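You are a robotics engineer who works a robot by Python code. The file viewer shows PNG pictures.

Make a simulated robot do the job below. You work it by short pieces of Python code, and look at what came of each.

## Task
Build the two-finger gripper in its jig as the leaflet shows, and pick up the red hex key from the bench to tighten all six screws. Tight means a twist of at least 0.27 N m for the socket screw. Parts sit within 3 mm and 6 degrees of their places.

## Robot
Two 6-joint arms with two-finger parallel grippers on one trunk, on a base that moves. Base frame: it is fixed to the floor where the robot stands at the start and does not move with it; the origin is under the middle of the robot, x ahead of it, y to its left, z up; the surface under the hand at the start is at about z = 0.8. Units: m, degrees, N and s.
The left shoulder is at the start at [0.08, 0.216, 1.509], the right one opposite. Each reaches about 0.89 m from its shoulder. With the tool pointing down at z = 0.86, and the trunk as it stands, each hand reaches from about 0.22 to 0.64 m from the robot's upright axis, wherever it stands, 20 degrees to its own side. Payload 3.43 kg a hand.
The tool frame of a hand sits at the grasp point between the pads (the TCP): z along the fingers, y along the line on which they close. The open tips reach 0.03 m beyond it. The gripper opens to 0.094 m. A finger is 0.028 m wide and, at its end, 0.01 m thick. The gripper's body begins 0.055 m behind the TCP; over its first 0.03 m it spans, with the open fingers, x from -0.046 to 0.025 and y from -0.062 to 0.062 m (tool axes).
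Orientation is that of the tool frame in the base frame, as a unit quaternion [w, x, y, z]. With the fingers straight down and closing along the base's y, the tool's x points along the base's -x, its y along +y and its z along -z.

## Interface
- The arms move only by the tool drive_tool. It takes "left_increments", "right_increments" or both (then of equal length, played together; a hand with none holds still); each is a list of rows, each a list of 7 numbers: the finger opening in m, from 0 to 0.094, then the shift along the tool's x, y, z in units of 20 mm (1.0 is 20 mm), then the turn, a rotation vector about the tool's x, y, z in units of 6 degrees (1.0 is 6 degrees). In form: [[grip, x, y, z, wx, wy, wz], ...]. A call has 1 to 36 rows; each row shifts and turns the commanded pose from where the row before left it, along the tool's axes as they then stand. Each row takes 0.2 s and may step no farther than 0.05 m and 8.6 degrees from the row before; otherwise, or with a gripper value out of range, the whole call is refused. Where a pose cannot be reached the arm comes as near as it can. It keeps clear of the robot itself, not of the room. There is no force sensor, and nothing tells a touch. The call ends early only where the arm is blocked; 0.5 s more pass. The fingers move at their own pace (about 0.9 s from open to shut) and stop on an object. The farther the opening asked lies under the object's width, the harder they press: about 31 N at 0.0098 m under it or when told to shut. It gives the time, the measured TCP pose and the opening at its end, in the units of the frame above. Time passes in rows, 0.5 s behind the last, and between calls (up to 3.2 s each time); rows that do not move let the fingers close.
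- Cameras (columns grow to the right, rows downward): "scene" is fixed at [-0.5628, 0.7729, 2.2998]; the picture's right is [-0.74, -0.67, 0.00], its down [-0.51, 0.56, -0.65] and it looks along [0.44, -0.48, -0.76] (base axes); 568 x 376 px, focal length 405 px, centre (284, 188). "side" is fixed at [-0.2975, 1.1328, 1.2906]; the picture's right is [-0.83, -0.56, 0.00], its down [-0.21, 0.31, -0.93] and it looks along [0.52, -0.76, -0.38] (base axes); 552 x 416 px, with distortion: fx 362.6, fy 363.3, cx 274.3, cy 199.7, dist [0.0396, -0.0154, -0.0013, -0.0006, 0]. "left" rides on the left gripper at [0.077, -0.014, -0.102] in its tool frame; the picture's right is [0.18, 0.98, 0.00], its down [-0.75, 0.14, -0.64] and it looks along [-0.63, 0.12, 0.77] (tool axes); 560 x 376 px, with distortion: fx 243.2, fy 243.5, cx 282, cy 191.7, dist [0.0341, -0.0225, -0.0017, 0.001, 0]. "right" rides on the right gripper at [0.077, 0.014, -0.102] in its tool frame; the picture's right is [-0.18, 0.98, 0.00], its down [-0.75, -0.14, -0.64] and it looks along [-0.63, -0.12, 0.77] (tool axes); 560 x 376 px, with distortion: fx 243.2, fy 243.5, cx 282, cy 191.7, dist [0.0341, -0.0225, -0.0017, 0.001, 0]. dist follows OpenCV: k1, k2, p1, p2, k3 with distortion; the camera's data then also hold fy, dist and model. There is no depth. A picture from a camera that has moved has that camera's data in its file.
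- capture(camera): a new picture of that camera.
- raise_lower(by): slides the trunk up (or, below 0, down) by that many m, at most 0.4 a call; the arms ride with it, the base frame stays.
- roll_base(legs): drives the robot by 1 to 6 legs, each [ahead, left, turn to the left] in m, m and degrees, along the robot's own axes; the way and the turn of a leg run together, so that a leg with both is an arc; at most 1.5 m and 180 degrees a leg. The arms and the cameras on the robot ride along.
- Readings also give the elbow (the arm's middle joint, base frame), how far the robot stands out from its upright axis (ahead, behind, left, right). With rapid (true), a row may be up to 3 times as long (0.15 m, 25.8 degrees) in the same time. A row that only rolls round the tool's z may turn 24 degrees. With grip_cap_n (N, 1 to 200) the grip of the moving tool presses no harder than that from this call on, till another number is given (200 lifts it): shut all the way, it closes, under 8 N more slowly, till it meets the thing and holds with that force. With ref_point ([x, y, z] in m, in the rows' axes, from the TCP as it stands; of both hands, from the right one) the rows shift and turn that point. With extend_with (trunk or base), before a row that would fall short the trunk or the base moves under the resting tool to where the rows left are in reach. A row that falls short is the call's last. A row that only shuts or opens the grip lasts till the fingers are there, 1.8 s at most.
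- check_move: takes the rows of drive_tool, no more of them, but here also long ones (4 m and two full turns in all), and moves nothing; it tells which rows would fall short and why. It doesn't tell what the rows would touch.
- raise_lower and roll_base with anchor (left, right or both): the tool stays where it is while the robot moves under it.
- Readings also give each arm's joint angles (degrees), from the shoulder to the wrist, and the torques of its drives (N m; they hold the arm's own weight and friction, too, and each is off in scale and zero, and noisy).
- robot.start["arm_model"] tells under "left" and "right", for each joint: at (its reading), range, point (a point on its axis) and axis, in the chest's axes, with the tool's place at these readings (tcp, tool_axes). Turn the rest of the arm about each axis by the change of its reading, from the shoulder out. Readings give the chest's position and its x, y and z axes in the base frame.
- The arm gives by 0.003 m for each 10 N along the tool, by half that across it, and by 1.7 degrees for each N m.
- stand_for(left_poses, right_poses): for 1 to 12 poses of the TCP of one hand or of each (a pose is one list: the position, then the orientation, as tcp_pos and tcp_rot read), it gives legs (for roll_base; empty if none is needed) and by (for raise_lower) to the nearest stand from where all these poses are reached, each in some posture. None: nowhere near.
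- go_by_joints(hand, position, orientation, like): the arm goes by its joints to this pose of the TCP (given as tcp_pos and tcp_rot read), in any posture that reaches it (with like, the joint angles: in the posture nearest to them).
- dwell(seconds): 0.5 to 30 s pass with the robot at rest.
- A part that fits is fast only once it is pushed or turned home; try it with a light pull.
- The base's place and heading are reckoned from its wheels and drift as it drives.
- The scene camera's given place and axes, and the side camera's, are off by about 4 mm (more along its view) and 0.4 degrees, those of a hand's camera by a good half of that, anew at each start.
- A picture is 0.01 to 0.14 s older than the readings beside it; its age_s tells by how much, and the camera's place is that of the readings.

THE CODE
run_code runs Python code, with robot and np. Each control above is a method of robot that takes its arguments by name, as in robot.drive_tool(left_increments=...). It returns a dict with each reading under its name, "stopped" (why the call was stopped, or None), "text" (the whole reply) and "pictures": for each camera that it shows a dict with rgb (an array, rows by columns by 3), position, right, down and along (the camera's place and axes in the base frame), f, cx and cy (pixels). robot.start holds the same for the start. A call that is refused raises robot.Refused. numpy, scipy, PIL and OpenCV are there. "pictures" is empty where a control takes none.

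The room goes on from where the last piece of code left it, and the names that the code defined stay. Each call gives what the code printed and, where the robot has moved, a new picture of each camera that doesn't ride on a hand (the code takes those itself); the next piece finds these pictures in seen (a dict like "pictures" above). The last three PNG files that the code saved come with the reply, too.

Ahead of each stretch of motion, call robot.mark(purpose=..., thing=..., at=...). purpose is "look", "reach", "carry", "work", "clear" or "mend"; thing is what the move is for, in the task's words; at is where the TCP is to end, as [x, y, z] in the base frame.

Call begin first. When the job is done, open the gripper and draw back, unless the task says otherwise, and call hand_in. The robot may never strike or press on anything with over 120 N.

Request:
begin()

```text
The code runs in /workdir/runs/start0.
t: 0.0
left_tcp_pos: [0.4316, 0.47, 1.057]
left_tcp_rot: [0.0, 0.0, 1.0, 0.001]
left_gripper_width: 0.0942
left_joint angles: [35.9, 14.8, 0.0, 99.1, 0.0, -113.9, -35.9]
left_joint torques: [-0.53, 12.74, -0.07, 6.75, 0.0, -0.01, -0.02]
left_elbow: [0.1835, 0.29, 1.1674]
right_tcp_pos: [0.4604, 0.0262, 1.0209]
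right_tcp_rot: [0.0, 0.0, 1.0, 0.001]
right_gripper_width: 0.0938
right_joint angles: [-32.4, 16.0, 0.0, 90.7, 0.0, -106.7, 32.4]
right_joint torques: [-0.23, 12.79, 1.45, 6.28, -0.19, 0.17, 0.0]
right_elbow: [0.1944, -0.1423, 1.1711]
trunk travel left (down, up): [-0.84, 0.0]
robot x, y, heading: [0.0001, -0.0001, -0.2]
stands out: [0.513, 0.332, 0.532, 0.312]
chest position: [0.0003, 0.0, 1.5079]
chest axes: [[1.0, 0.0, -0.0002], [0.0, 1.0, -0.0001], [0.0002, 0.0001, 1.0]]
at 0 s; pictures: scene, side
```

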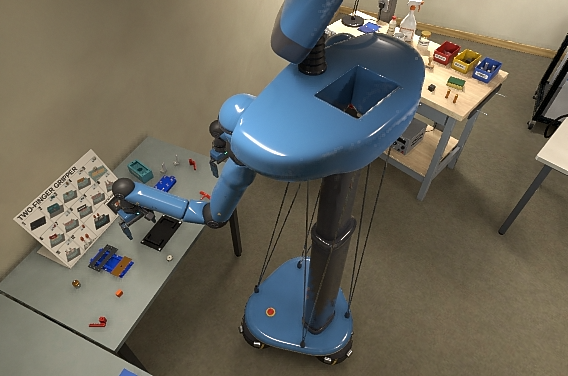

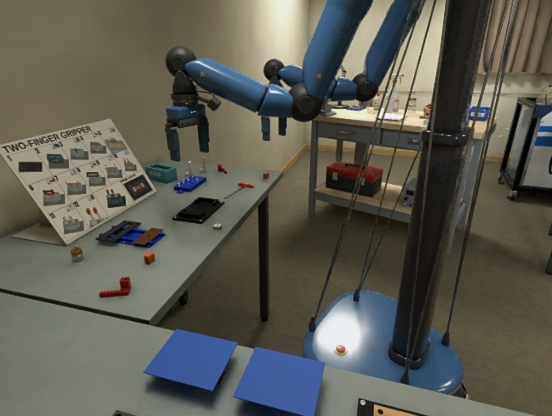

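```python
from PIL import Image
import cv2, json
print(robot.start.keys())
print(robot.start['arm_model'])
def sv(p,name,s=1,crop=None):
    im=Image.fromarray(p['rgb'])
    if crop: im=im.crop(crop)
    if s!=1: im=im.resize((int(im.width*s),int(im.height*s)),Image.LANCZOS)
    im.save(name)
L=robot.capture(camera='left');R=robot.capture(camera='right')
print(L.keys(), L['text'])
pl=L['pictures']['left'];pr=R['pictures']['right']
print({k:v for k,v in pl.items() if k!='rgb'})
sv(pl,'l.png',2);sv(pr,'r.png',2)
sv(robot.start['pictures']['side'],'s.png',4,(0,100,300,320))
```

```text
dict_keys(['stopped', 'text', 't', 'left_tcp_pos', 'left_tcp_rot', 'left_gripper_width', 'left_joint angles', 'left_joint torques', 'left_elbow', 'right_tcp_pos', 'right_tcp_rot', 'right_gripper_width', 'right_joint angles', 'right_joint torques', 'right_elbow', 'trunk travel left (down, up)', 'robot x, y, heading', 'stands out', 'chest position', 'chest axes', 'pictures', 'arm_model'])
{'left': {'at': [35.89, 14.82, 0.0, 99.1, 0.0, -113.92, -35.89], 'range': [[-107.0, 107.0], [-66.0, 124.0], [0.0, 0.0], [2.0, 147.0], [-164.0, 164.0], [-115.0, 115.0], [-172.0, 172.0]], 'point': [[0.0797, 0.2155, 0.1021], [0.0797, 0.2155, 0.0002], [0.1022, 0.2318, -0.1049], [0.1838, 0.2908, -0.3406], [0.2713, 0.3541, -0.3332], [0.4312, 0.4698, -0.2456], [0.4312, 0.4698, -0.3156]], 'axis': [[-0.0002, -0.0001, 1.0], [0.5862, -0.8101, 0.0], [0.0, 0.0, 0.0], [0.5862, -0.8101, 0.0], [-0.7405, -0.5358, -0.4057], [0.5862, -0.8101, 0.0], [-0.0002, -0.0001, 1.0]], 'slides': [False, False, False, False, False, False, False], 'tcp': [0.4312, 0.4698, -0.4506], 'tool_axes': [[-1.0, 0.0, -0.0002], [0.0, 1.0, 0.0001], [0.0002, 0.0001, -1.0]]}, 'right': {'at': [-32.41, 15.97, 0.0, 90.7, -0.01, -106.67, 32.41], 'range': [[-107.0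, 107.0], [-66.0, 124.0], [0.0, 0.0], [2.0, 147.0], [-164.0, 164.0], [-115.0, 115.0], [-172.0, 172.0]], 'point': [[0.0797, -0.2158, 0.1021], [0.0797, -0.2158, 0.0002], [0.105, -0.1997, -0.1043], [0.194, -0.1432, -0.338], [0.2851, -0.0854, -0.3443], [0.4598, 0.0255, -0.2823], [0.4598, 0.0255, -0.3523]], 'axis': [[0.0002, 0.0001, -1.0], [0.536, -0.8442, 0.0], [0.0, 0.0, 0.0], [0.536, -0.8442, 0.0], [0.8087, 0.5134, 0.2871], [0.536, -0.8442, 0.0001], [0.0002, 0.0, -1.0]], 'slides': [False, False, False, False, False, False, False], 'tcp': [0.4598, 0.0255, -0.4873], 'tool_axes': [[-1.0, 0.0, -0.0002], [0.0, 1.0, 0.0], [0.0002, 0.0, -1.0]]}}
dict_keys(['stopped', 'text', 'taken', 'pictures']) taken
{'position': array([0.3547, 0.4552, 1.1579]), 'right': array([-1.838e-01,  9.830e-01,  2.000e-04]), 'down': array([0.7538, 0.1408, 0.6418]), 'along': array([ 0.6309,  0.1182, -0.7669]), 'f': 243.2, 'cx': 282.0, 'cy': 191.7, 'fy': 243.5, 'dist': array([ 0.0341, -0.0225, -0.0017,  0.001 ,  0.    ]), 'model': 'radial', 'age_s': 0.13}
at 0 s; pictures: l.png, r.png, s.png
```

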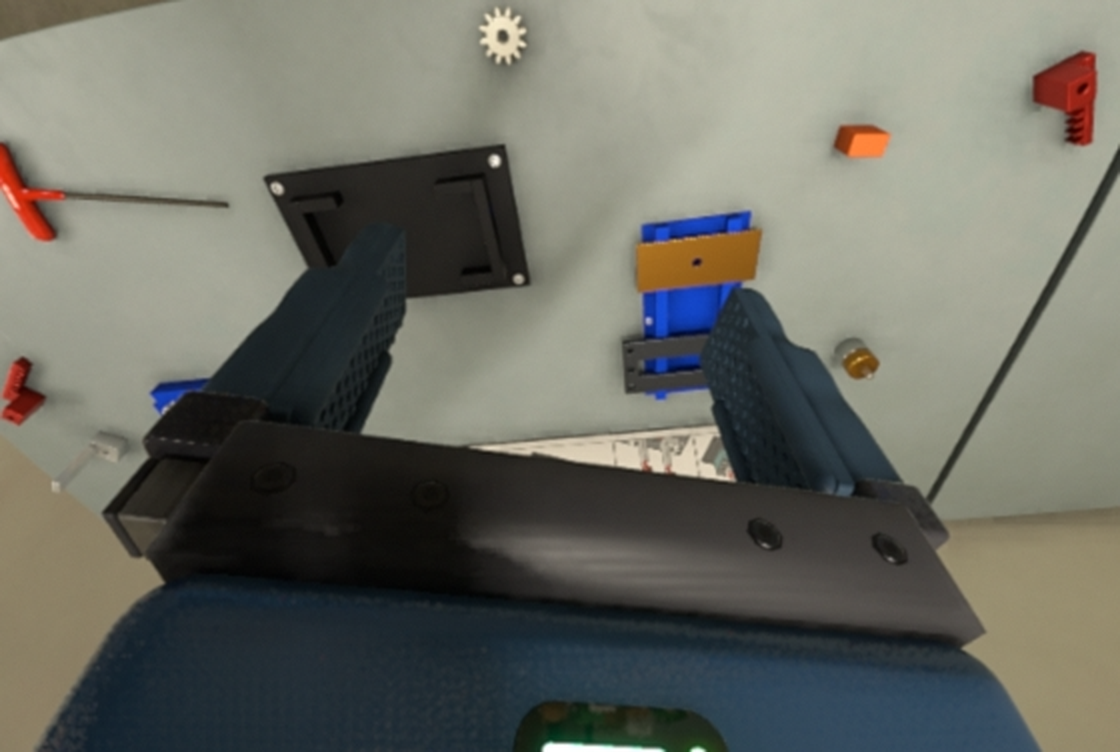

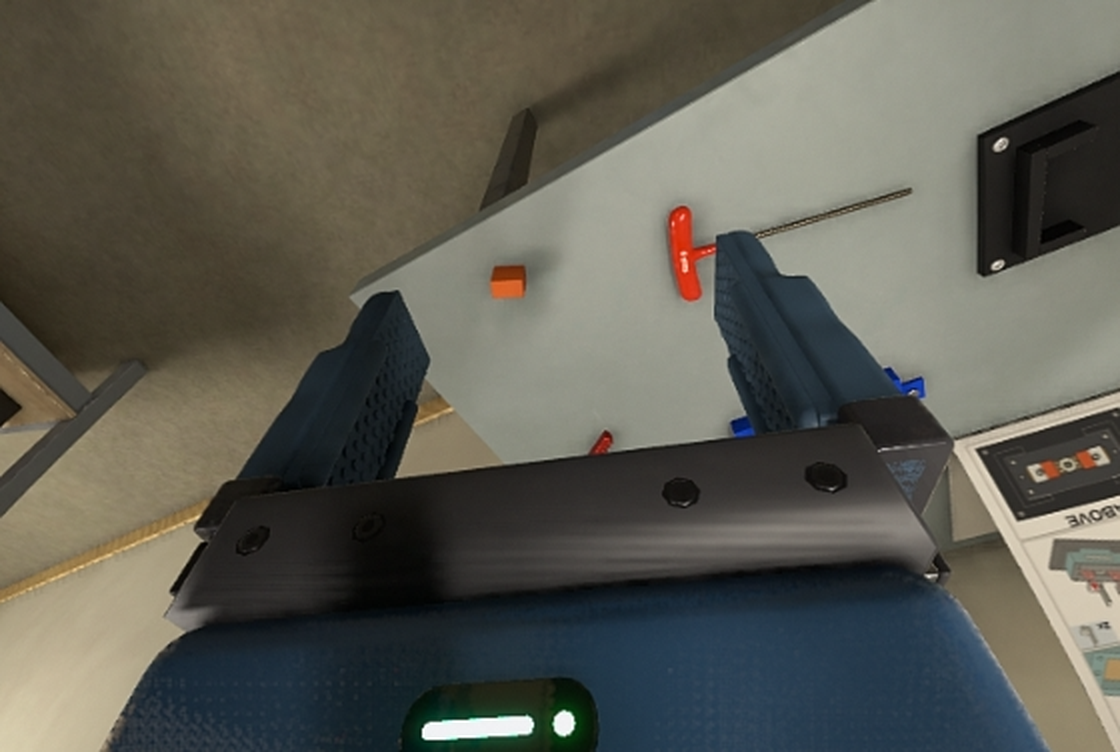

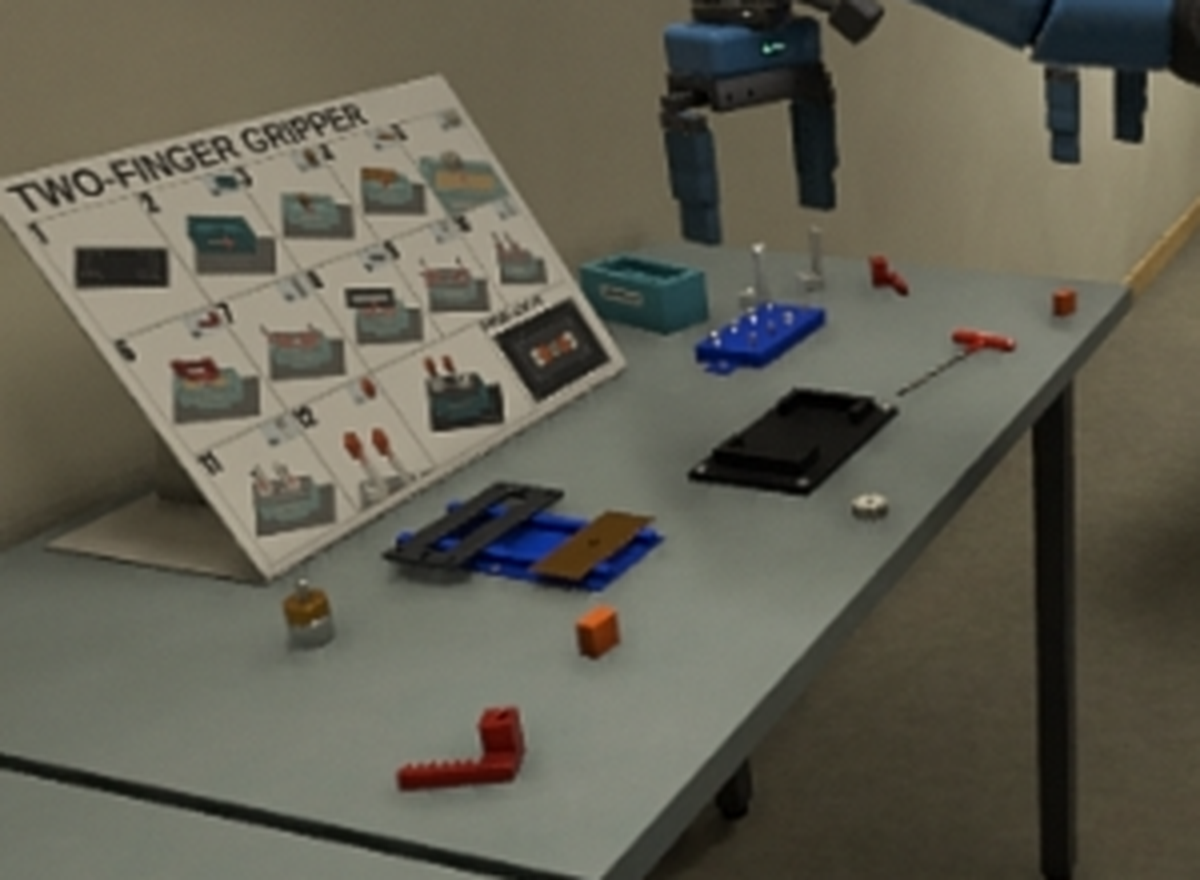

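```python
from scipy.spatial.transform import Rotation as Rot
from PIL import ImageDraw
np.set_printoptions(precision=4,suppress=True,linewidth=160)
def Kd(p):
    K=np.array([[p['f'],0,p['cx']],[0,p.get('fy',p['f']),p['cy']],[0,0,1.]])
    d=np.array(p.get('dist',np.zeros(5)),float)
    return K,d
def Rc(p): return np.array([p['right'],p['down'],p['along']],float)  # world->cam
def ray(p,uv):
    K,d=Kd(p)
    n=cv2.undistortPoints(np.array(uv,float).reshape(-1,1,2),K,d).reshape(-1,2)
    v=np.c_[n,np.ones(len(n))]@Rc(p)
    return v/np.linalg.norm(v,axis=1,keepdims=True)
def bp(p,uv,z):
    v=ray(p,uv);o=np.array(p['position'],float)
    r=o+v*((z-o[2])/v[:,2])[:,None]
    return r[0] if np.ndim(uv)==1 else r
def proj(p,X):
    K,d=Kd(p);X=np.array(X,float);one=X.ndim==1
    c=(X.reshape(-1,3)-np.array(p['position']))@Rc(p).T
    uv=cv2.projectPoints(c,np.zeros(3),np.zeros(3),K,d)[0].reshape(-1,2)
    return uv[0] if one else uv
def tri(obs):
    A=np.zeros((3,3));b=np.zeros(3)
    for p,uv in obs:
        v=ray(p,uv)[0];M=np.eye(3)-np.outer(v,v);A+=M;b+=M@np.array(p['position'])
    X=np.linalg.solve(A,b)
    return X,[np.round(proj(p,X)-uv,1) for p,uv in obs]
def zoom(p,name,crop,s,grid=10,gam=1.0):
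    a=p['rgb'].astype(float)/255
    a=(a**gam*255).astype(np.uint8)
    im=Image.fromarray(a).crop(crop);im=im.resize((int(im.width*s),int(im.height*s)),Image.BICUBIC)
    d=ImageDraw.Draw(im)
    if grid:
        for u in range(-(-crop[0]//grid)*grid,crop[2],grid):
            x=(u-crop[0]+.5)*s;d.line([x,0,x,6],fill=(255,255,0));d.text((x+1,6),str(u),fill=(255,255,0))
        for v in range(-(-crop[1]//grid)*grid,crop[3],grid):
            y=(v-crop[1]+.5)*s;d.line([0,y,6,y],fill=(255,255,0));d.text((7,y-5),str(v),fill=(255,255,0))
    im.save(name)
S0=robot.start['pictures']['side'];C0=robot.start['pictures']['scene']
def avg(cam,n=8):
    ps=[robot.capture(camera=cam)['pictures'][cam] for i in range(n)]
    p=dict(ps[-1]);p['rgb']=np.clip(np.mean([q['rgb'].astype(float) for q in ps],0)+.5,0,255).astype(np.uint8)
    return p
S0=avg('side');C0=avg('scene');L0=avg('left');R0=avg('right')
zoom(C0,'c.png',(0,130,240,340),5,20,0.8)
zoom(S0,'s.png',(0,110,170,255),7,10,0.8)
```

```text
at 0 s; pictures: c.png, s.png
```

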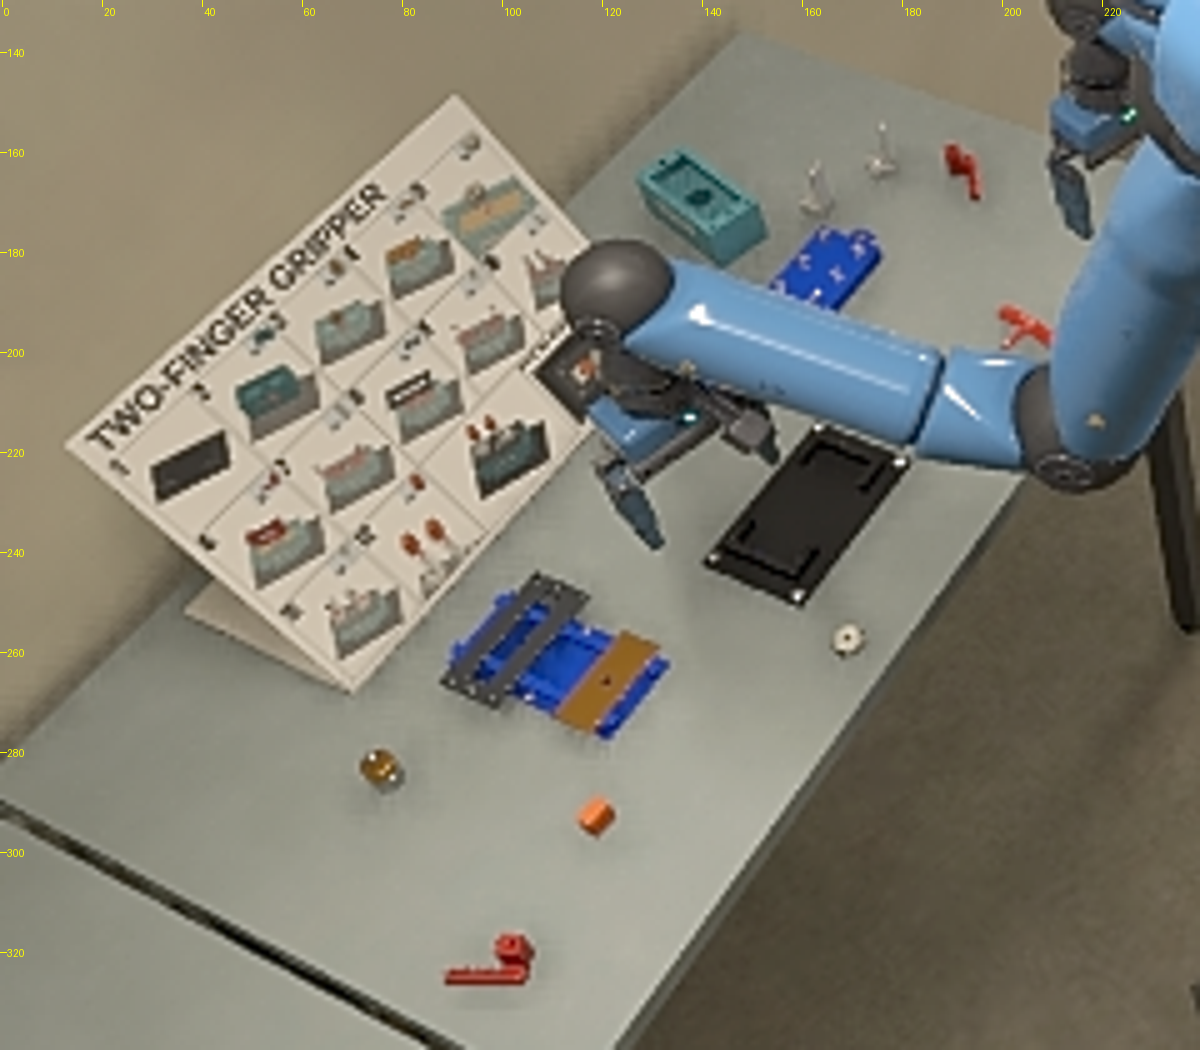

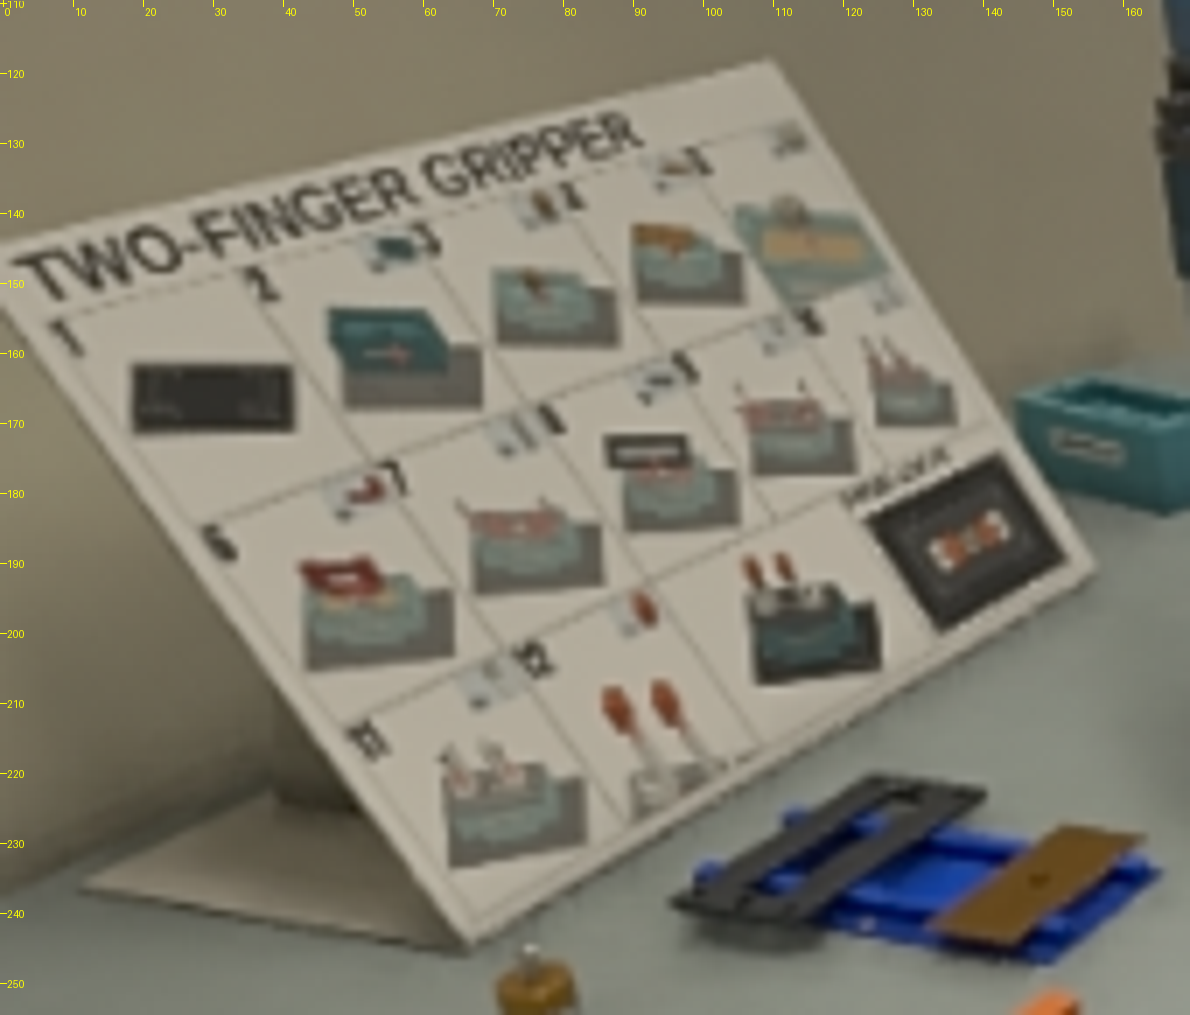

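```python
def T(n,*obs):
    X,e=tri(obs);print(n,X,e);return X
T('leaf BL',(C0,(70,267.5)),(S0,(66.5,244.5)))
T('leaf TR',(C0,(90.5,148.2)),(S0,(109.5,117.8)))
T('gear',(C0,(169,257)),(S0,(217,225.5)),(L0,(251,18)))
T('brown hole',(C0,(120.6,265.5)),(S0,(148,235.3)),(L0,(348,130.5)))
T('orange L',(C0,(118.6,292.6)),(S0,(149,257.5)),(L0,(431,70)))
T('jig screw1',(C0,(159,248.5)),(L0,(247,80)))
T('jig screw2',(C0,(179.5,221.7)),(L0,(138.5,93.5)),(R0,(500,72)))
T('jig screw3',(C0,(142,241.3)),(L0,(259,139)))
T('key tip',(L0,(114,102)),(R0,(455.5,95)))
for n,uv,z in [('housing',(140,170),.84),('fingerA',(162.5,170),.81),('fingerB',(175.5,163),.81),('rackR',(191,162),.81),('screws',(165,183),.82),('motor',(75.5,283),.82),('rackL',(102,320),.81),('cover',(102,257),.81),('leafTL',(12.5,218),1.05)]:
    print(n,bp(C0,uv,z))
print('orangeR',bp(R0,(254,141),.81),'key handle',bp(R0,(342,127),.81))
print('table edge',bp(C0,[(123,340),(204,226),(147,136),(0,283),(0,290),(92,340)],.8))
print(bp(R0,[(175,148),(437,0)],.8))
print(bp(S0,(156.5,190),.8))
```

```text
leaf BL [0.6378 0.7459 0.819 ] [array([2.3, 0.1]), array([-3.6, -0.7])]
leaf TR [0.905  0.3967 1.0731] [array([1.3, 0.2]), array([-1.5, -0.5])]
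gear [0.3887 0.4344 0.8127] [array([ 2.3, -1.9]), array([-1.1,  0.5]), array([7.9, 0.5])]
brown hole [0.5019 0.5932 0.813 ] [array([ 3. , -1.8]), array([-2. ,  1.5]), array([5.1, 1.5])]
orange L [0.4028 0.6677 0.8128] [array([ 3. , -1.7]), array([-2.5,  1.8]), array([5.4, 1.5])]
jig screw1 [0.4686 0.4343 0.7856] [array([ 2.3, -0.9]), array([6.3, 3.8])]
jig screw2 [0.5093 0.2873 0.801 ] [array([ 2. , -1.6]), array([8.1, 2.6]), array([ 2.6, -1.6])]
jig screw3 [0.5854 0.458  0.7393] [array([1.7, 0.2]), array([2.3, 3.4])]
key tip [0.5286 0.239  0.8006] [array([0. , 0.9]), array([-0., -1.])]
housing [0.8722 0.2467 0.84  ]
fingerA [0.8183 0.16   0.81  ]
fingerB [0.8091 0.0859 0.81  ]
rackR [0.7563 0.0283 0.81  ]
screws [0.7301 0.2082 0.82  ]
motor [0.5636 0.7728 0.82  ]
rackL [0.3566 0.7842 0.81  ]
cover [0.5988 0.6359 0.81  ]
leafTL [0.8147 0.7947 1.05  ]
orangeR [ 0.5396 -0.0284  0.81  ] key handle [0.5415 0.0947 0.81  ]
table edge [[0.2383 0.7734 0.8   ]
 [0.4093 0.2393 0.8   ]
 [1.0962 0.059  0.8   ]
 [0.8049 0.9786 0.8   ]
 [0.774  0.9919 0.8   ]
 [0.3228 0.8502 0.8   ]]
[[ 0.5346 -0.1493  0.8   ]
 [ 0.4243  0.196   0.8   ]]
[0.8039 0.3149 0.8   ]
at 0 s; pictures: none, as the robot has not moved
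```

```python
zoom(C0,'c.png',(200,160,400,376),5,20,0.8)
zoom(S0,'s.png',(230,0,552,416),3,20,0.8)
```

```text
at 0 s; pictures: c.png, s.png
```

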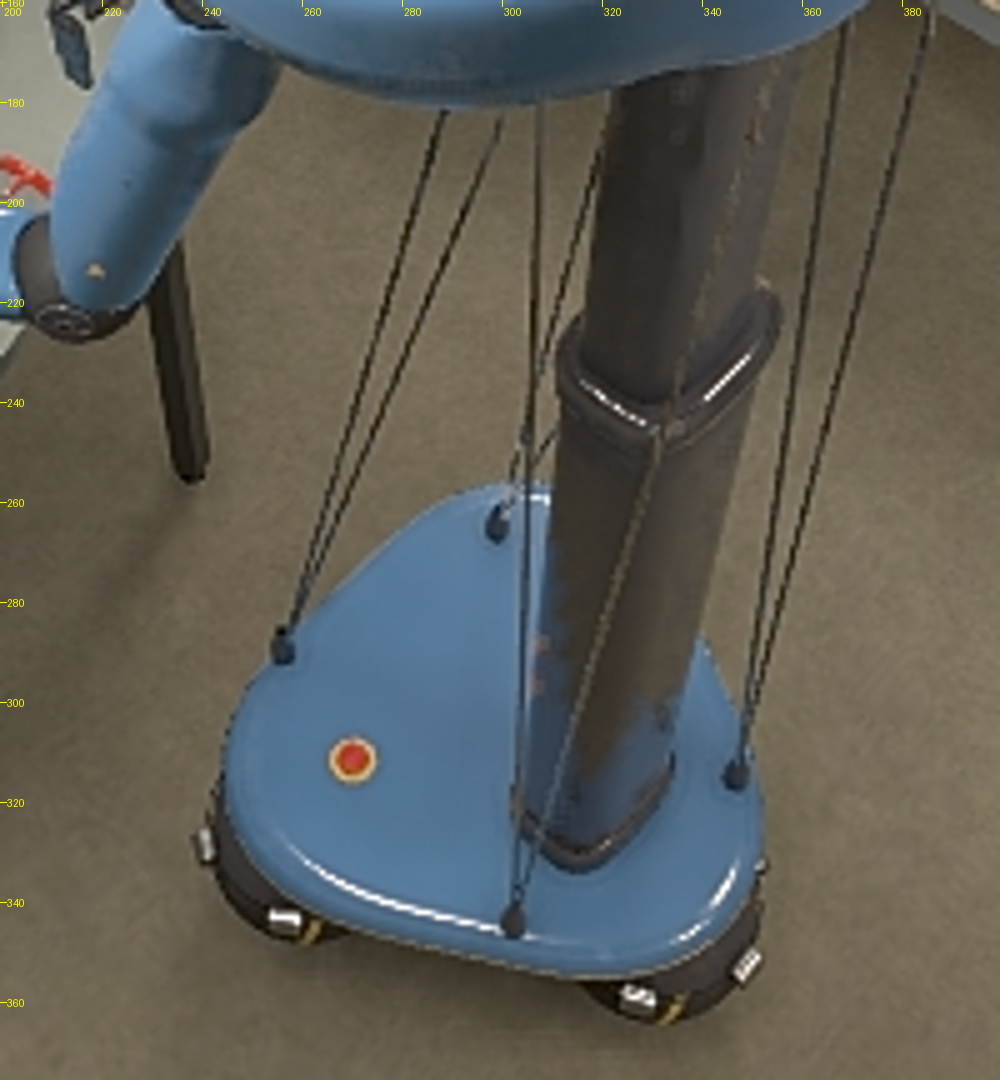

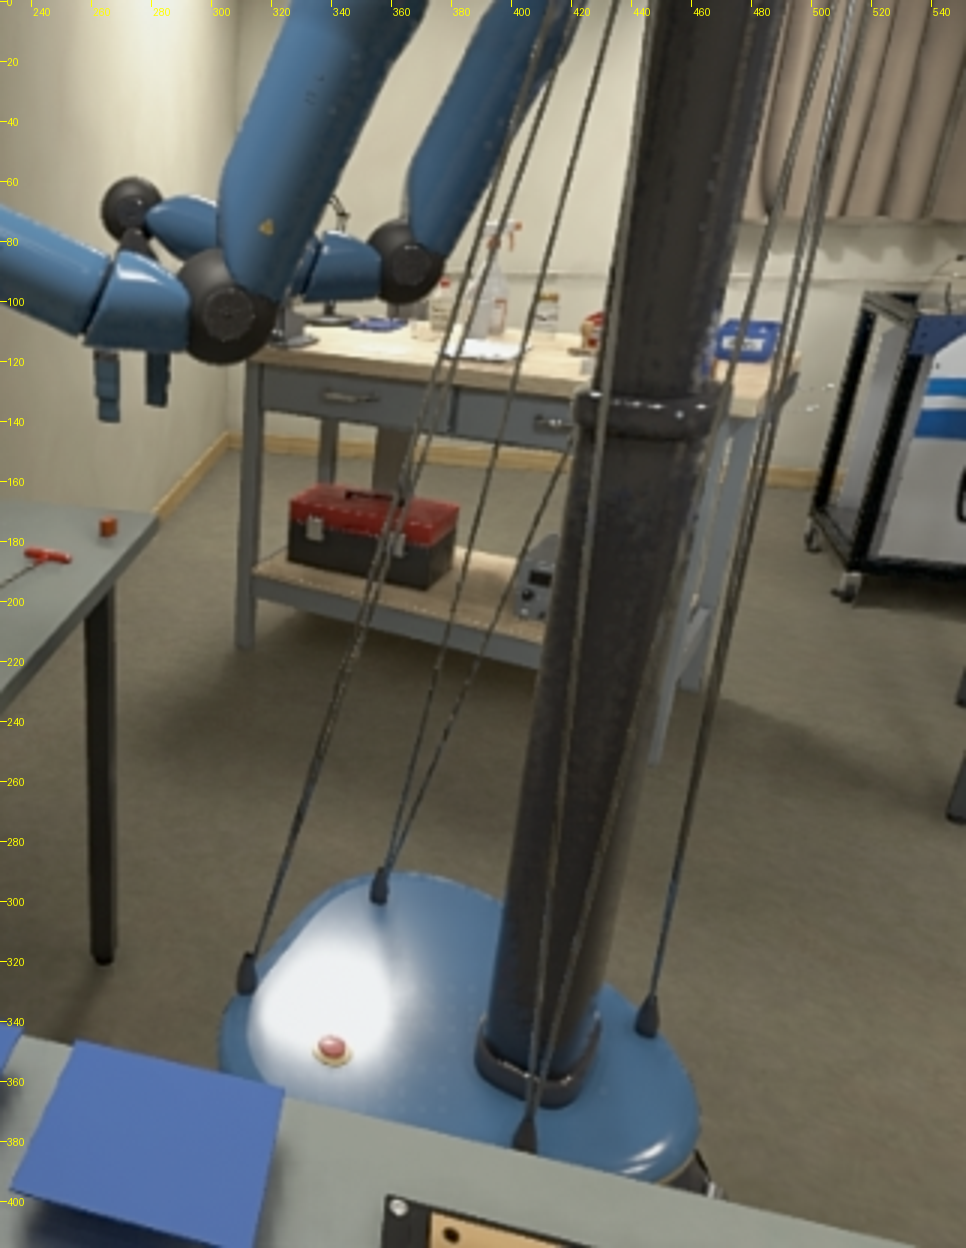

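```python
T('front foot',(C0,(256,289)),(S0,(311.5,326)))
T('right foot',(C0,(299,265)),(S0,(356,296)))
T('left foot',(C0,(302,344)),(S0,(404.5,378)))
T('back foot',(C0,(347,315)),(S0,(445,339)))
T('leg',(C0,(238,255)),(S0,(264,320)))
print(bp(C0,[(240,328),(256,344),(244,310),(250,295),(300,256)],.12))
print('table2',bp(S0,[(235,345),(530,415),(156,322),(0,288)],.8))
AM=robot.start['arm_model']
def fk(h,q):
    m=AM[h];R=np.eye(3);t=np.zeros(3);pts=[]
    for i in range(7):
        a=np.array(m['axis'][i]);p=np.array(m['point'][i])
        pts.append(R@p+t)
        if np.linalg.norm(a)<.5: continue
        Ri=Rot.from_rotvec(a/np.linalg.norm(a)*np.radians(q[i]-m['at'][i])).as_matrix()
        t=t+R@(p-Ri@p);R=R@Ri
    return R@np.array(m['tcp'])+t, R@np.array(m['tool_axes']).T, np.array(pts)
for h in ('left','right'):
    print(fk(h,[0,0,0,0,0,0,0]))
print(robot.stand_for(left_poses=[[.357,.784,.83,0,0,1,0],[.56,.77,.83,0,0,1,0],[.53,.37,.85,0,0,1,0]],right_poses=[[.85,.25,.85,0,0,1,0],[.54,-.03,.83,0,0,1,0],[.53,.37,.85,0,0,1,0]]))
```

```text
front foot [0.2029 0.1507 0.3284] [array([ 0., -0.]), array([-0.,  0.])]
right foot [ 0.1297 -0.1071  0.3344] [array([-0.4, -0.3]), array([0.6, 0.3])]
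left foot [-0.1613  0.2099  0.3485] [array([-0.8, -1. ]), array([1.7, 1.3])]
back foot [-0.2303 -0.057   0.3324] [array([-0.9, -1.1]), array([1.9, 1.2])]
leg [ 0.5523 -0.0204  0.0678] [array([0.1, 0. ]), array([-0.2, -0.1])]
[[ 0.1857  0.3071  0.12  ]
 [ 0.0602  0.3095  0.12  ]
 [ 0.2435  0.2209  0.12  ]
 [ 0.283   0.1347  0.12  ]
 [ 0.2387 -0.2546  0.12  ]]
table2 [[ 0.048   0.7524  0.8   ]
 [-0.3903  0.6126  0.8   ]
 [ 0.2144  0.7926  0.8   ]
 [ 0.5887  0.9114  0.8   ]]
(array([ 0.0797,  0.2156, -0.8848]), array([[-1.    , -0.    ,  0.0002],
       [-0.    ,  1.    ,  0.0001],
       [-0.0002,  0.0001, -1.    ]]), array([[ 0.0797,  0.2155,  0.1021],
       [ 0.0797,  0.2155,  0.0002],
       [ 0.0797,  0.2155, -0.1085],
       [ 0.1167,  0.2155, -0.3621],
       [ 0.0797,  0.2155, -0.4638],
       [ 0.0797,  0.2156, -0.6798],
       [ 0.0797,  0.2156, -0.7498]]))
(array([ 0.0799, -0.2157, -0.8848]), array([[-1.    ,  0.0001,  0.0001],
       [ 0.0001,  1.    ,  0.0001],
       [-0.0001,  0.0001, -1.    ]]), array([[ 0.0797, -0.2158,  0.1021],
       [ 0.0797, -0.2158,  0.0002],
       [ 0.0798, -0.2157, -0.1085],
       [ 0.1168, -0.2157, -0.3622],
       [ 0.0798, -0.2157, -0.4638],
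       [ 0.0799, -0.2157, -0.6798],
       [ 0.0799, -0.2157, -0.7498]]))
{'stopped': None, 'text': 'legs: None\nby: None', 'legs': None, 'by': None, 'pictures': {}}
at 0 s; pictures: scene, side
```

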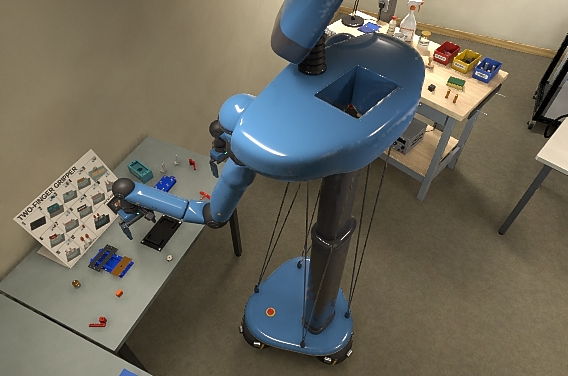

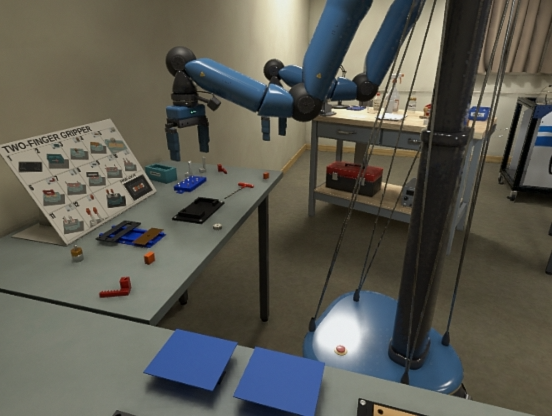

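```python
from scipy.optimize import least_squares
print('leaf bottom',bp(R0,[(476.5,220.5),(559,194)],.802),bp(L0,[(235,222),(358,212)],.802))
def q2R(q): return Rot.from_quat([q[1],q[2],q[3],q[0]]).as_matrix()
def R2q(R):
    q=Rot.from_matrix(R).as_quat();return [float(q[3]),float(q[0]),float(q[1]),float(q[2])]
def Rz(a): return Rot.from_euler('z',a,degrees=True).as_matrix()
def Ry(a): return Rot.from_euler('y',a,degrees=True).as_matrix()
def Rx(a): return Rot.from_euler('x',a,degrees=True).as_matrix()
DOWN=np.diag([-1.,1,-1])
def ori(yaw,pitch=0,roll=0):
    # yaw: heading of the camera's look; pitch>0: fingers swung forward
    return Rz(yaw)@Ry(-pitch)@Rx(roll)@DOWN
ST={'last':robot.start}
CMD={h:[np.array(robot.start[h+'_tcp_pos'],float),q2R(robot.start[h+'_tcp_rot']),0.094] for h in('left','right')}
def meas(h): r=ST['last'];return np.array(r[h+'_tcp_pos'],float),q2R(r[h+'_tcp_rot'])
CAMT={}
for h,p in(('left',L0),('right',R0)):
    t,R=meas(h);CAMT[h]=(R.T@(np.array(p['position'])-t),Rc(p)@R);print(CAMT[h])
def vcam(h,t,R):
    p=dict(L0 if h=='left' else R0);p['position']=t+R@CAMT[h][0];M=CAMT[h][1]@R.T
    p['right'],p['down'],p['along']=M;return p
def chest():
    r=ST['last'];return np.array(r['chest position'],float),np.array(r['chest axes'],float).T
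def ik(h,t,R,q0=None,ch=None):
    c,A=ch if ch is not None else chest()
    tl=A.T@(t-c);Rl=A.T@R
    if q0 is None:q0=ST['last'][h+'_joint angles']
    idx=[0,1,3,4,5,6];rg=np.array(AM[h]['range'])[idx]
    def f(x):
        q=np.zeros(7);q[idx]=x;p,Q,_=fk(h,q)
        return np.r_[(p-tl)*1000,Rot.from_matrix(Q.T@Rl).as_rotvec()*200]
    x0=np.clip(np.array(q0,float)[idx],rg[:,0]+.01,rg[:,1]-.01)
    s=least_squares(f,x0,bounds=(rg[:,0],rg[:,1]),max_nfev=40)
    q=np.zeros(7);q[idx]=s.x
    return q,float(np.linalg.norm(s.fun))
BL=np.array([.638,.746,.803]);BR=np.array([.782,.305,.803])
ex=(BR-BL)/np.linalg.norm(BR-BL);TR=np.array([.905,.3967,1.073]);ey=TR-BR;print(ey@ex);ey-=ex*(ey@ex);print(np.linalg.norm(ey),np.linalg.norm(BR-BL),ey)
```

```text
leaf bottom [[0.7825 0.3374 0.802 ]
 [0.7393 0.4575 0.802 ]] [[0.7485 0.4272 0.802 ]
 [0.6722 0.6727 0.802 ]]
(array([ 0.0769, -0.0146, -0.1009]), array([[ 0.1838,  0.983 ,  0.0018],
       [-0.7538,  0.1421, -0.6415],
       [-0.6309,  0.1167,  0.7671]]))
(array([ 0.0774,  0.0152, -0.1007]), array([[-0.1839,  0.9829,  0.0014],
       [-0.7541, -0.1402, -0.6416],
       [-0.6304, -0.119 ,  0.7671]]))
-0.04899110120972801
0.30665577118694204 0.46391486287895545 [0.1382 0.0451 0.27  ]
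at 0 s; pictures: none, as the robot has not moved
```

```python
BR=np.array([.7825,.3374,.802]);ex=np.array([.305,-.952,0]);ex/=np.linalg.norm(ex);BL=BR-.435*ex
ey=np.array([.1382,.0443,.27]);ey/=np.linalg.norm(ey);en=np.cross(ex,ey);print(en)
def hand_pts(w=.094):
    P=[]
    for s in(-1,1):
        for x in(-.014,.014):
            for y in(w/2,w/2+.01): P.append([x,s*y,.03])
        for x in(-.046,.025):
            for z in(-.055,-.085):P.append([x,s*.062,z])
    P.append([.095,0,-.102])
    return np.array(P)
def read_pose(s,t,d,tilt=20,off=10):
    # camera at distance d over the leaflet; target (s,t) falls `off` deg from the normal
    a=np.radians(tilt)
    along=-en*np.cos(a)+ey*np.sin(a);right=-ex;down=np.cross(along,right)
    M=np.array([right,down,along]);R=M.T@CAMT['left'][1]
    U,_,V=np.linalg.svd(R);R=U@V
    cam=BL+s*ex+(t+d*np.tan(np.radians(off)))*ey+d*en
    return cam-R@CAMT['left'][0],R
for t in(.225,.135,.05):
    p,R=read_pose(.2175,t,.2,20,6)
    P=p+hand_pts()@R.T
    q,e=ik('left',p,R)
    c=vcam('left',p,R)
    print(p,q,e,'clr',((P-BL)@en).min(),P[:,2].min())
    print(proj(c,[BL+s*ex+tt*ey for tt in(t-.043,t+.043) for s in(0,.2175,.435)]).round().tolist())
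```

```text
[-0.8388 -0.2687  0.4734]
[0.7788 0.565  1.0904] [ 28.2847  61.5066   0.      12.4751  12.4812 -31.722  -28.9533] 13.388422195365127 clr 0.04207764538114299 1.0518097069665657
[[590.0, 9.0], [282.0, 0.0], [-23.0, 10.0], [555.0, 131.0], [282.0, 132.0], [10.0, 131.0]]
[0.7382 0.552  1.0111] [ 29.0248  54.2688   0.      12.4755  16.5533 -25.4168 -33.9329] 11.13895043673033 clr 0.04207764538114279 0.972535707128741
[[590.0, 9.0], [282.0, 0.0], [-23.0, 10.0], [555.0, 131.0], [282.0, 132.0], [10.0, 131.0]]
[0.6999 0.5397 0.9363] [ 29.7096  47.3388   0.      12.4746  22.6434 -18.9059 -40.9454] 19.11923896487721 clr 0.04207764538114297 0.8976658183930181
[[590.0, 9.0], [282.0, 0.0], [-23.0, 10.0], [555.0, 131.0], [282.0, 132.0], [10.0, 131.0]]
at 0 s; pictures: none, as the robot has not moved
```

```python
TH=17.7;U=Rz(TH)
print('jig',[U.T@bp(L0,uv,.806) for uv in[(247,80),(138.5,93.5),(259,139)]],[U.T@bp(R0,uv,.806) for uv in[(500,72),(498.5,132.5)]])
items={'left':{'rackL':(.357,.784,.83),'motor':(.564,.773,.83),'cover':(.6,.636,.83),'gear':(.389,.434,.825),'jig':(.53,.37,.85),'jighi':(.53,.37,.93)},
'right':{'housing':(.85,.25,.83),'fingA':(.818,.16,.83),'rackR':(.756,.028,.83),'orR':(.54,-.028,.83),'jig':(.53,.37,.85),'jighi':(.53,.37,.93)}}
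for u,dz in[(.2,-.12),(.22,-.12),(.23,-.1)]:
    ch=(U@np.array([u,.19,0])+[0,0,1.508+dz],U);print(u,dz)
    for h in items:
        for n,p in items[h].items():
            q,e=ik(h,np.array(p),ori(TH),ch=ch);print('  ',h,n,q.round(),round(e,1))
    for t in(.225,.05):
        p,R=read_pose(.2175,t,.2,20,6);q,e=ik('left',p,R,ch=ch);print('   read',q.round(),round(e,1))
```

```text
jig [array([0.5671, 0.2667, 0.806 ]), array([0.5665, 0.1122, 0.806 ]), array([0.6555, 0.2666, 0.806 ])] [array([0.5701, 0.1131, 0.806 ]), array([0.6586, 0.1131, 0.806 ])]
0.2 -0.12
   left rackL [ 38.   4.   0.  94.  -0. -98. -38.] 0.0
   left motor [ 18.  28.   0.  60.   0. -88. -18.] 0.0
   left cover [  2.  21.   0.  70.   0. -91.  -2.] 0.0
   left gear [-26. -17.   0. 114.   0. -96.  26.] 0.0
   left jig [ -32.    7.    0.   94.    0. -101.   32.] 0.0
   left jighi [ -32.    9.    0.  105.    0. -115.   32.] 0.0
   right housing [ -1.  54.   0.  12.  -0. -64.   1.] 13.2
   right fingA [  7.  36.   0.  45.  -0. -82.  -7.] 0.0
   right rackR [ 22.  21.   0.  71.  -0. -92. -22.] 0.0
   right orR [ 36. -12.   0. 110.  -0. -98. -36.] 0.0
   right jig [ -33.    7.    0.   93.   -0. -101.   33.] 0.0
   right jighi [ -33.   10.    0.  105.   -0. -114.   33.] 0.0
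   read [-12.  32.   0.  91.  -8. -82.  -1.] 0.0
   read [-14.  12.   0.  93. -11. -65.   5.] 0.0
0.22 -0.12
   left rackL [ 40.   1.   0.  97.  -0. -98. -40.] 0.0
   left motor [ 19.  24.   0.  66.   0. -90. -19.] 0.0
   left cover [  2.  18.   0.  75.   0. -93.  -2.] 0.0
   left gear [-29. -20.   0. 116.   0. -96.  29.] 0.0
   left jig [ -34.    4.    0.   97.    0. -101.   34.] 0.0
   left jighi [ -34.    7.    0.  108.    0. -115.   34.] 0.9
   right housing [ -1.  53.   0.  12.  -0. -66.   1.] 0.2
   right fingA [  8.  31.   0.  54.  -0. -85.  -8.] 0.0
   right rackR [ 22.  18.   0.  76.  -0. -93. -22.] 0.0
   right orR [ 39. -15.   0. 112.  -0. -98. -39.] 0.0
   right jig [ -34.    5.    0.   97.   -0. -101.   34.] 0.0
   right jighi [ -34.    7.    0.  108.   -0. -115.   34.] 0.7
   read [-12.  29.   0.  96.  -8. -84.  -0.] 0.0
   read [-15.   9.   0.  97. -11. -66.   5.] 0.0
0.23 -0.1
   left rackL [ 41.  -0.   0.  95.  -0. -95. -41.] 0.0
   left motor [ 19.  23.   0.  64.   0. -87. -19.] 0.0
   left cover [  2.  16.   0.  74.   0. -90.  -2.] 0.0
   left gear [-30. -21.   0. 113.   0. -92.  30.] 0.0
   left jig [-35.   3.   0.  95.   0. -98.  35.] 0.0
   left jighi [ -35.    5.    0.  107.    0. -112.   35.] 0.0
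   right housing [ -1.  51.   0.  12.  -0. -63.   1.] 1.9
   right fingA [  8.  30.   0.  53.  -0. -83.  -8.] 0.0
   right rackR [ 23.  16.   0.  74.  -0. -90. -23.] 0.0
   right orR [ 40. -16.   0. 110.  -0. -94. -40.] 0.0
   right jig [-35.   3.   0.  95.  -0. -98.  35.] 0.0
   right jighi [ -35.    5.    0.  107.   -0. -112.   35.] 0.0
   read [-13.  26.   0.  97.  -9. -82.   0.] 0.0
   read [-15.   7.   0.  96. -12. -63.   6.] 0.0
at 0 s; pictures: none, as the robot has not moved
```

```python
def upd(r):
    ST['last']=r
    if r.get('stopped'):print('STOPPED',r['stopped'])
    return r
D=U@np.array([.225,.19,0]);th=np.radians(TH+.2)
leg=Rz(-np.degrees(th)/2+.2)@D*(th/2)/np.sin(th/2)
print(D,leg)
tgt=D+U@np.array([.4316,.47,1.057-.125])
robot.mark(purpose='reach',thing='the jig and the parts on the bench',at=tgt.round(3).tolist())
r=upd(robot.roll_base(legs=[[float(leg[0]),float(leg[1]),float(TH+.2)]]));print(r['text'])
```

```text
[0.1566 0.2494 0.    ] [0.1935 0.2236 0.    ]
t: 2.6
left_tcp_pos: [0.4165, 0.833, 1.0587]
left_tcp_rot: [0.001, -0.161, 0.987, 0.0]
left_gripper_width: 0.0942
left_joint angles: [35.9, 14.8, 0.0, 99.0, 0.0, -113.9, -35.9]
left_joint torques: [-0.66, 12.37, -0.25, 7.05, -0.06, 0.12, -0.01]
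left_elbow: [0.2402, 0.5881, 1.1666]
right_tcp_pos: [0.5831, 0.4209, 1.0214]
right_tcp_rot: [0.0, -0.16, 0.987, 0.001]
right_gripper_width: 0.0938
right_joint angles: [-32.4, 16.0, 0.0, 90.7, 0.0, -106.7, 32.4]
right_joint torques: [-0.08, 12.75, 0.78, 6.42, -0.18, 0.32, -0.02]
right_elbow: [0.3868, 0.1778, 1.1701]
trunk travel left (down, up): [-0.84, 0.0]
robot x, y, heading: [0.1547, 0.2472, 18.5]
stands out: [0.511, 0.379, 0.53, 0.328]
chest position: [0.1547, 0.2505, 1.5085]
chest axes: [[0.9491, 0.3151, 0.0014], [-0.3151, 0.949, 0.0018], [-0.0007, -0.0022, 1.0]]
at 3 s; pictures: scene, side
```

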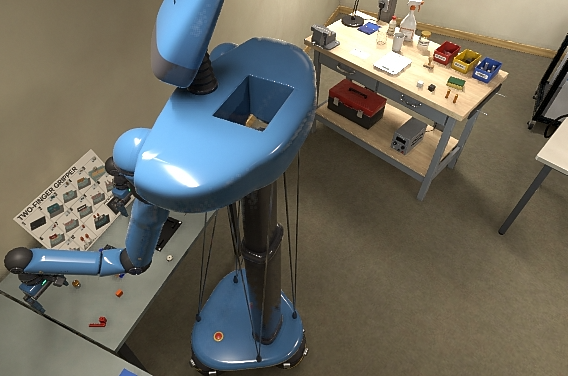

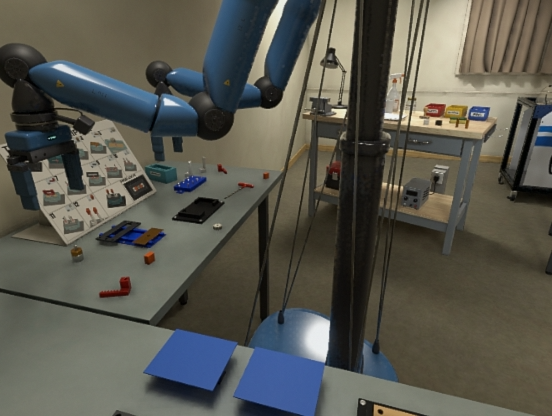

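```python
O=U@np.array([.225,.19,0])
def toW(p): return U.T@(np.array(p,float)-O)
def toB(p): return U@np.array(p,float)+O
def picW(p):
    p=dict(p);p['position']=toW(p['position'])
    for k in('right','down','along'):p[k]=U.T@np.array(p[k],float)
    return p
def meas(h): r=ST['last'];return toW(r[h+'_tcp_pos']),U.T@q2R(r[h+'_tcp_rot'])
def chest():
    r=ST['last'];return toW(r['chest position']),U.T@np.array(r['chest axes'],float).T
PICS={}
def snap(cam,name=None,n=6):
    p=picW(avg(cam,n));p['cam']=cam
    if cam in('left','right'):
        p['tcp']=meas(cam);p['grip']=ST['last'][cam+'_gripper_width']
    if name:PICS[name]=p
    return p
def mark(purpose,thing,at): robot.mark(purpose=purpose,thing=thing,at=[round(float(x),3) for x in toB(at)])
for n,p in(('L0',L0),('R0',R0),('S0',S0),('C0',C0)):PICS[n]=picW(p)
L1=snap('left','L1');R1=snap('right','R1')
zoom(L1,'l.png',(0,0,560,260),2.5,20);zoom(R1,'r.png',(0,0,560,260),2.5,20,.7)
print(meas('left'),meas('right'),L1['position'],R1['position'])
```

```text
(array([0.425 , 0.4769, 1.0587]), array([[-0.9999, -0.0145,  0.002 ],
       [-0.0145,  0.9999, -0.0003],
       [-0.002 , -0.0003, -1.    ]])) (array([0.4585, 0.0337, 1.0214]), array([[-0.9999, -0.0125,  0.0003],
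       [-0.0125,  0.9999,  0.002 ],
       [-0.0003,  0.002 , -1.    ]])) [0.3484 0.4615 1.1601] [0.3811 0.0474 1.1223]
at 3 s; pictures: l.png, r.png
```

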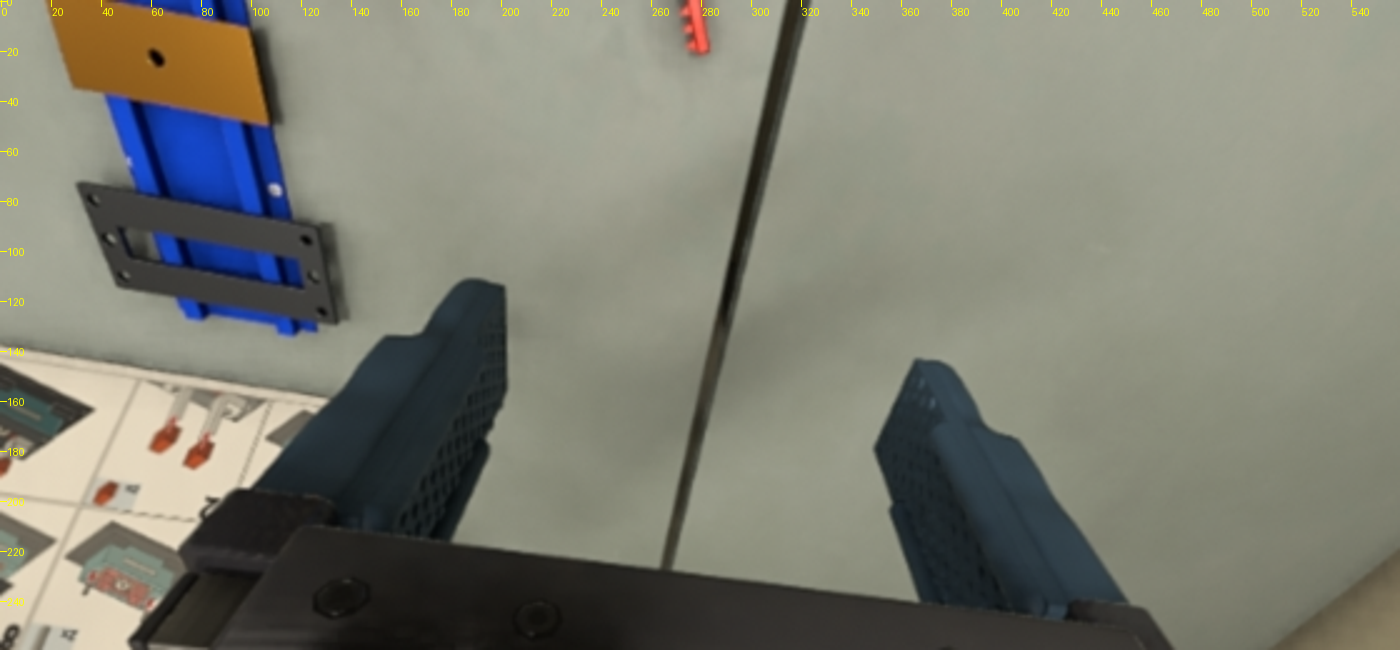

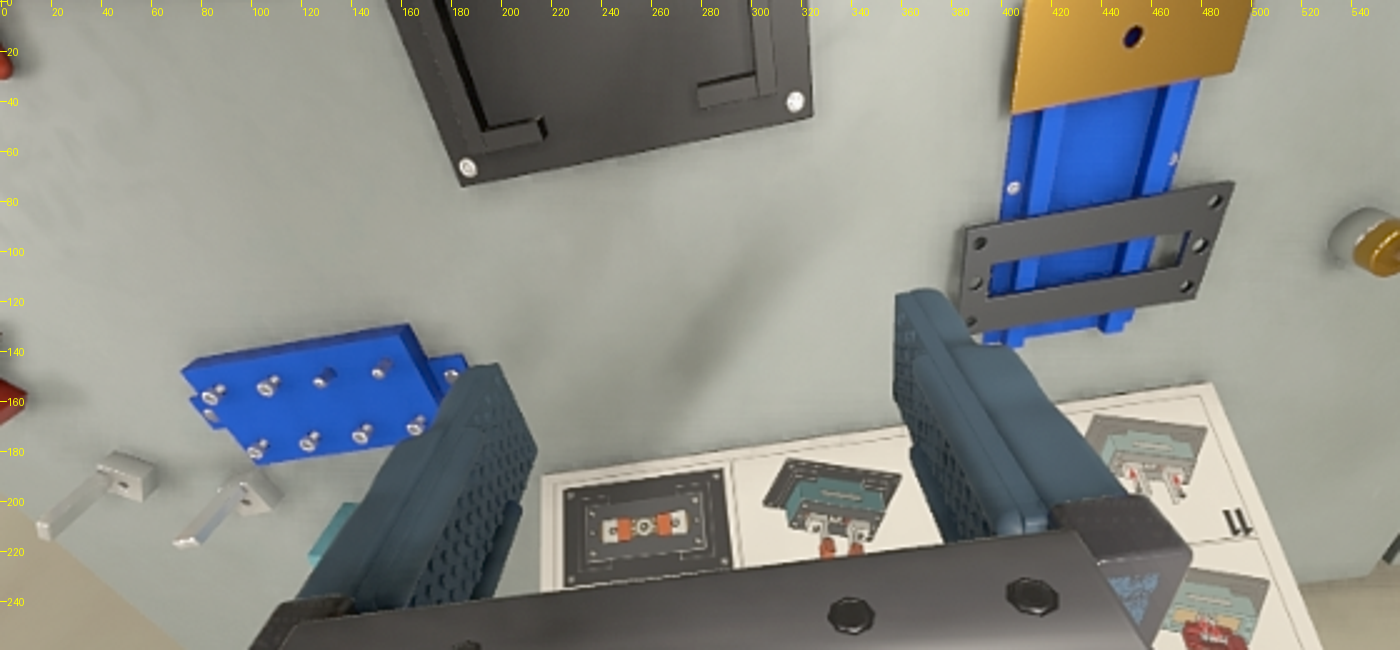

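```python
print('leaf',bp(R1,[(216,190),(484,153)],.802))
mark('reach','the leaflet and the parts on the bench',meas('left')[0]-[0,0,.125])
r=upd(robot.raise_lower(by=-.125));print(r['text']);print(r['left_tcp_pos'],r['left_tcp_rot'],r['left_joint angles'])
L2=snap('left','L2');R2=snap('right','R2')
for h,p in(('left',L2),('right',R2),('left',L1),('right',R1)):
    t,R=p['tcp'];print(R.T@(np.array(p['position'])-t),Rot.from_matrix((Rc(p)@R).T@CAMT[h][1]).as_rotvec(degrees=True))
zoom(L2,'l.png',(0,0,560,260),2.5,20);zoom(R2,'r.png',(0,0,560,260),2.5,20,.7)
```

```text
leaf [[ 0.6227 -0.1095  0.802 ]
 [ 0.6246  0.3118  0.802 ]]
t: 4.7
left_tcp_pos: [0.4158, 0.8351, 0.9324]
left_tcp_rot: [0.001, -0.161, 0.987, -0.001]
left_gripper_width: 0.0942
left_joint angles: [35.9, 14.8, 0.0, 99.2, 0.0, -113.9, -35.9]
left_joint torques: [-0.65, 12.28, -0.04, 6.55, 0.01, 0.05, 0.0]
left_elbow: [0.2413, 0.5858, 1.0444]
right_tcp_pos: [0.5846, 0.4227, 0.8962]
right_tcp_rot: [-0.001, -0.16, 0.987, 0.0]
right_gripper_width: 0.0938
right_joint angles: [-32.4, 16.0, 0.0, 90.8, 0.0, -106.7, 32.4]
right_joint torques: [-0.25, 12.32, 1.15, 6.87, -0.12, 0.28, 0.06]
right_elbow: [0.3842, 0.1777, 1.0472]
trunk travel left (down, up): [-0.715, 0.125]
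robot x, y, heading: [0.1549, 0.2475, 18.5]
stands out: [0.513, 0.379, 0.532, 0.329]
chest position: [0.1543, 0.2549, 1.3837]
chest axes: [[0.9491, 0.3151, 0.0], [-0.3151, 0.9491, 0.0], [0.0, 0.0, 1.0]]
[0.4158, 0.8351, 0.9324] [0.001, -0.161, 0.987, -0.001] [35.9, 14.8, 0.0, 99.2, 0.0, -113.9, -35.9]
[ 0.0763 -0.016  -0.1019] [-0.3362  0.0898  0.1735]
[ 0.077   0.0145 -0.1014] [ 0.0273 -0.2157  0.1295]
[ 0.0766 -0.0144 -0.1015] [-0.2366  0.0035  0.1485]
[ 0.0772  0.0148 -0.1009] [ 0.0339 -0.1071  0.1225]
at 5 s; pictures: scene, side, l.png, r.png
```

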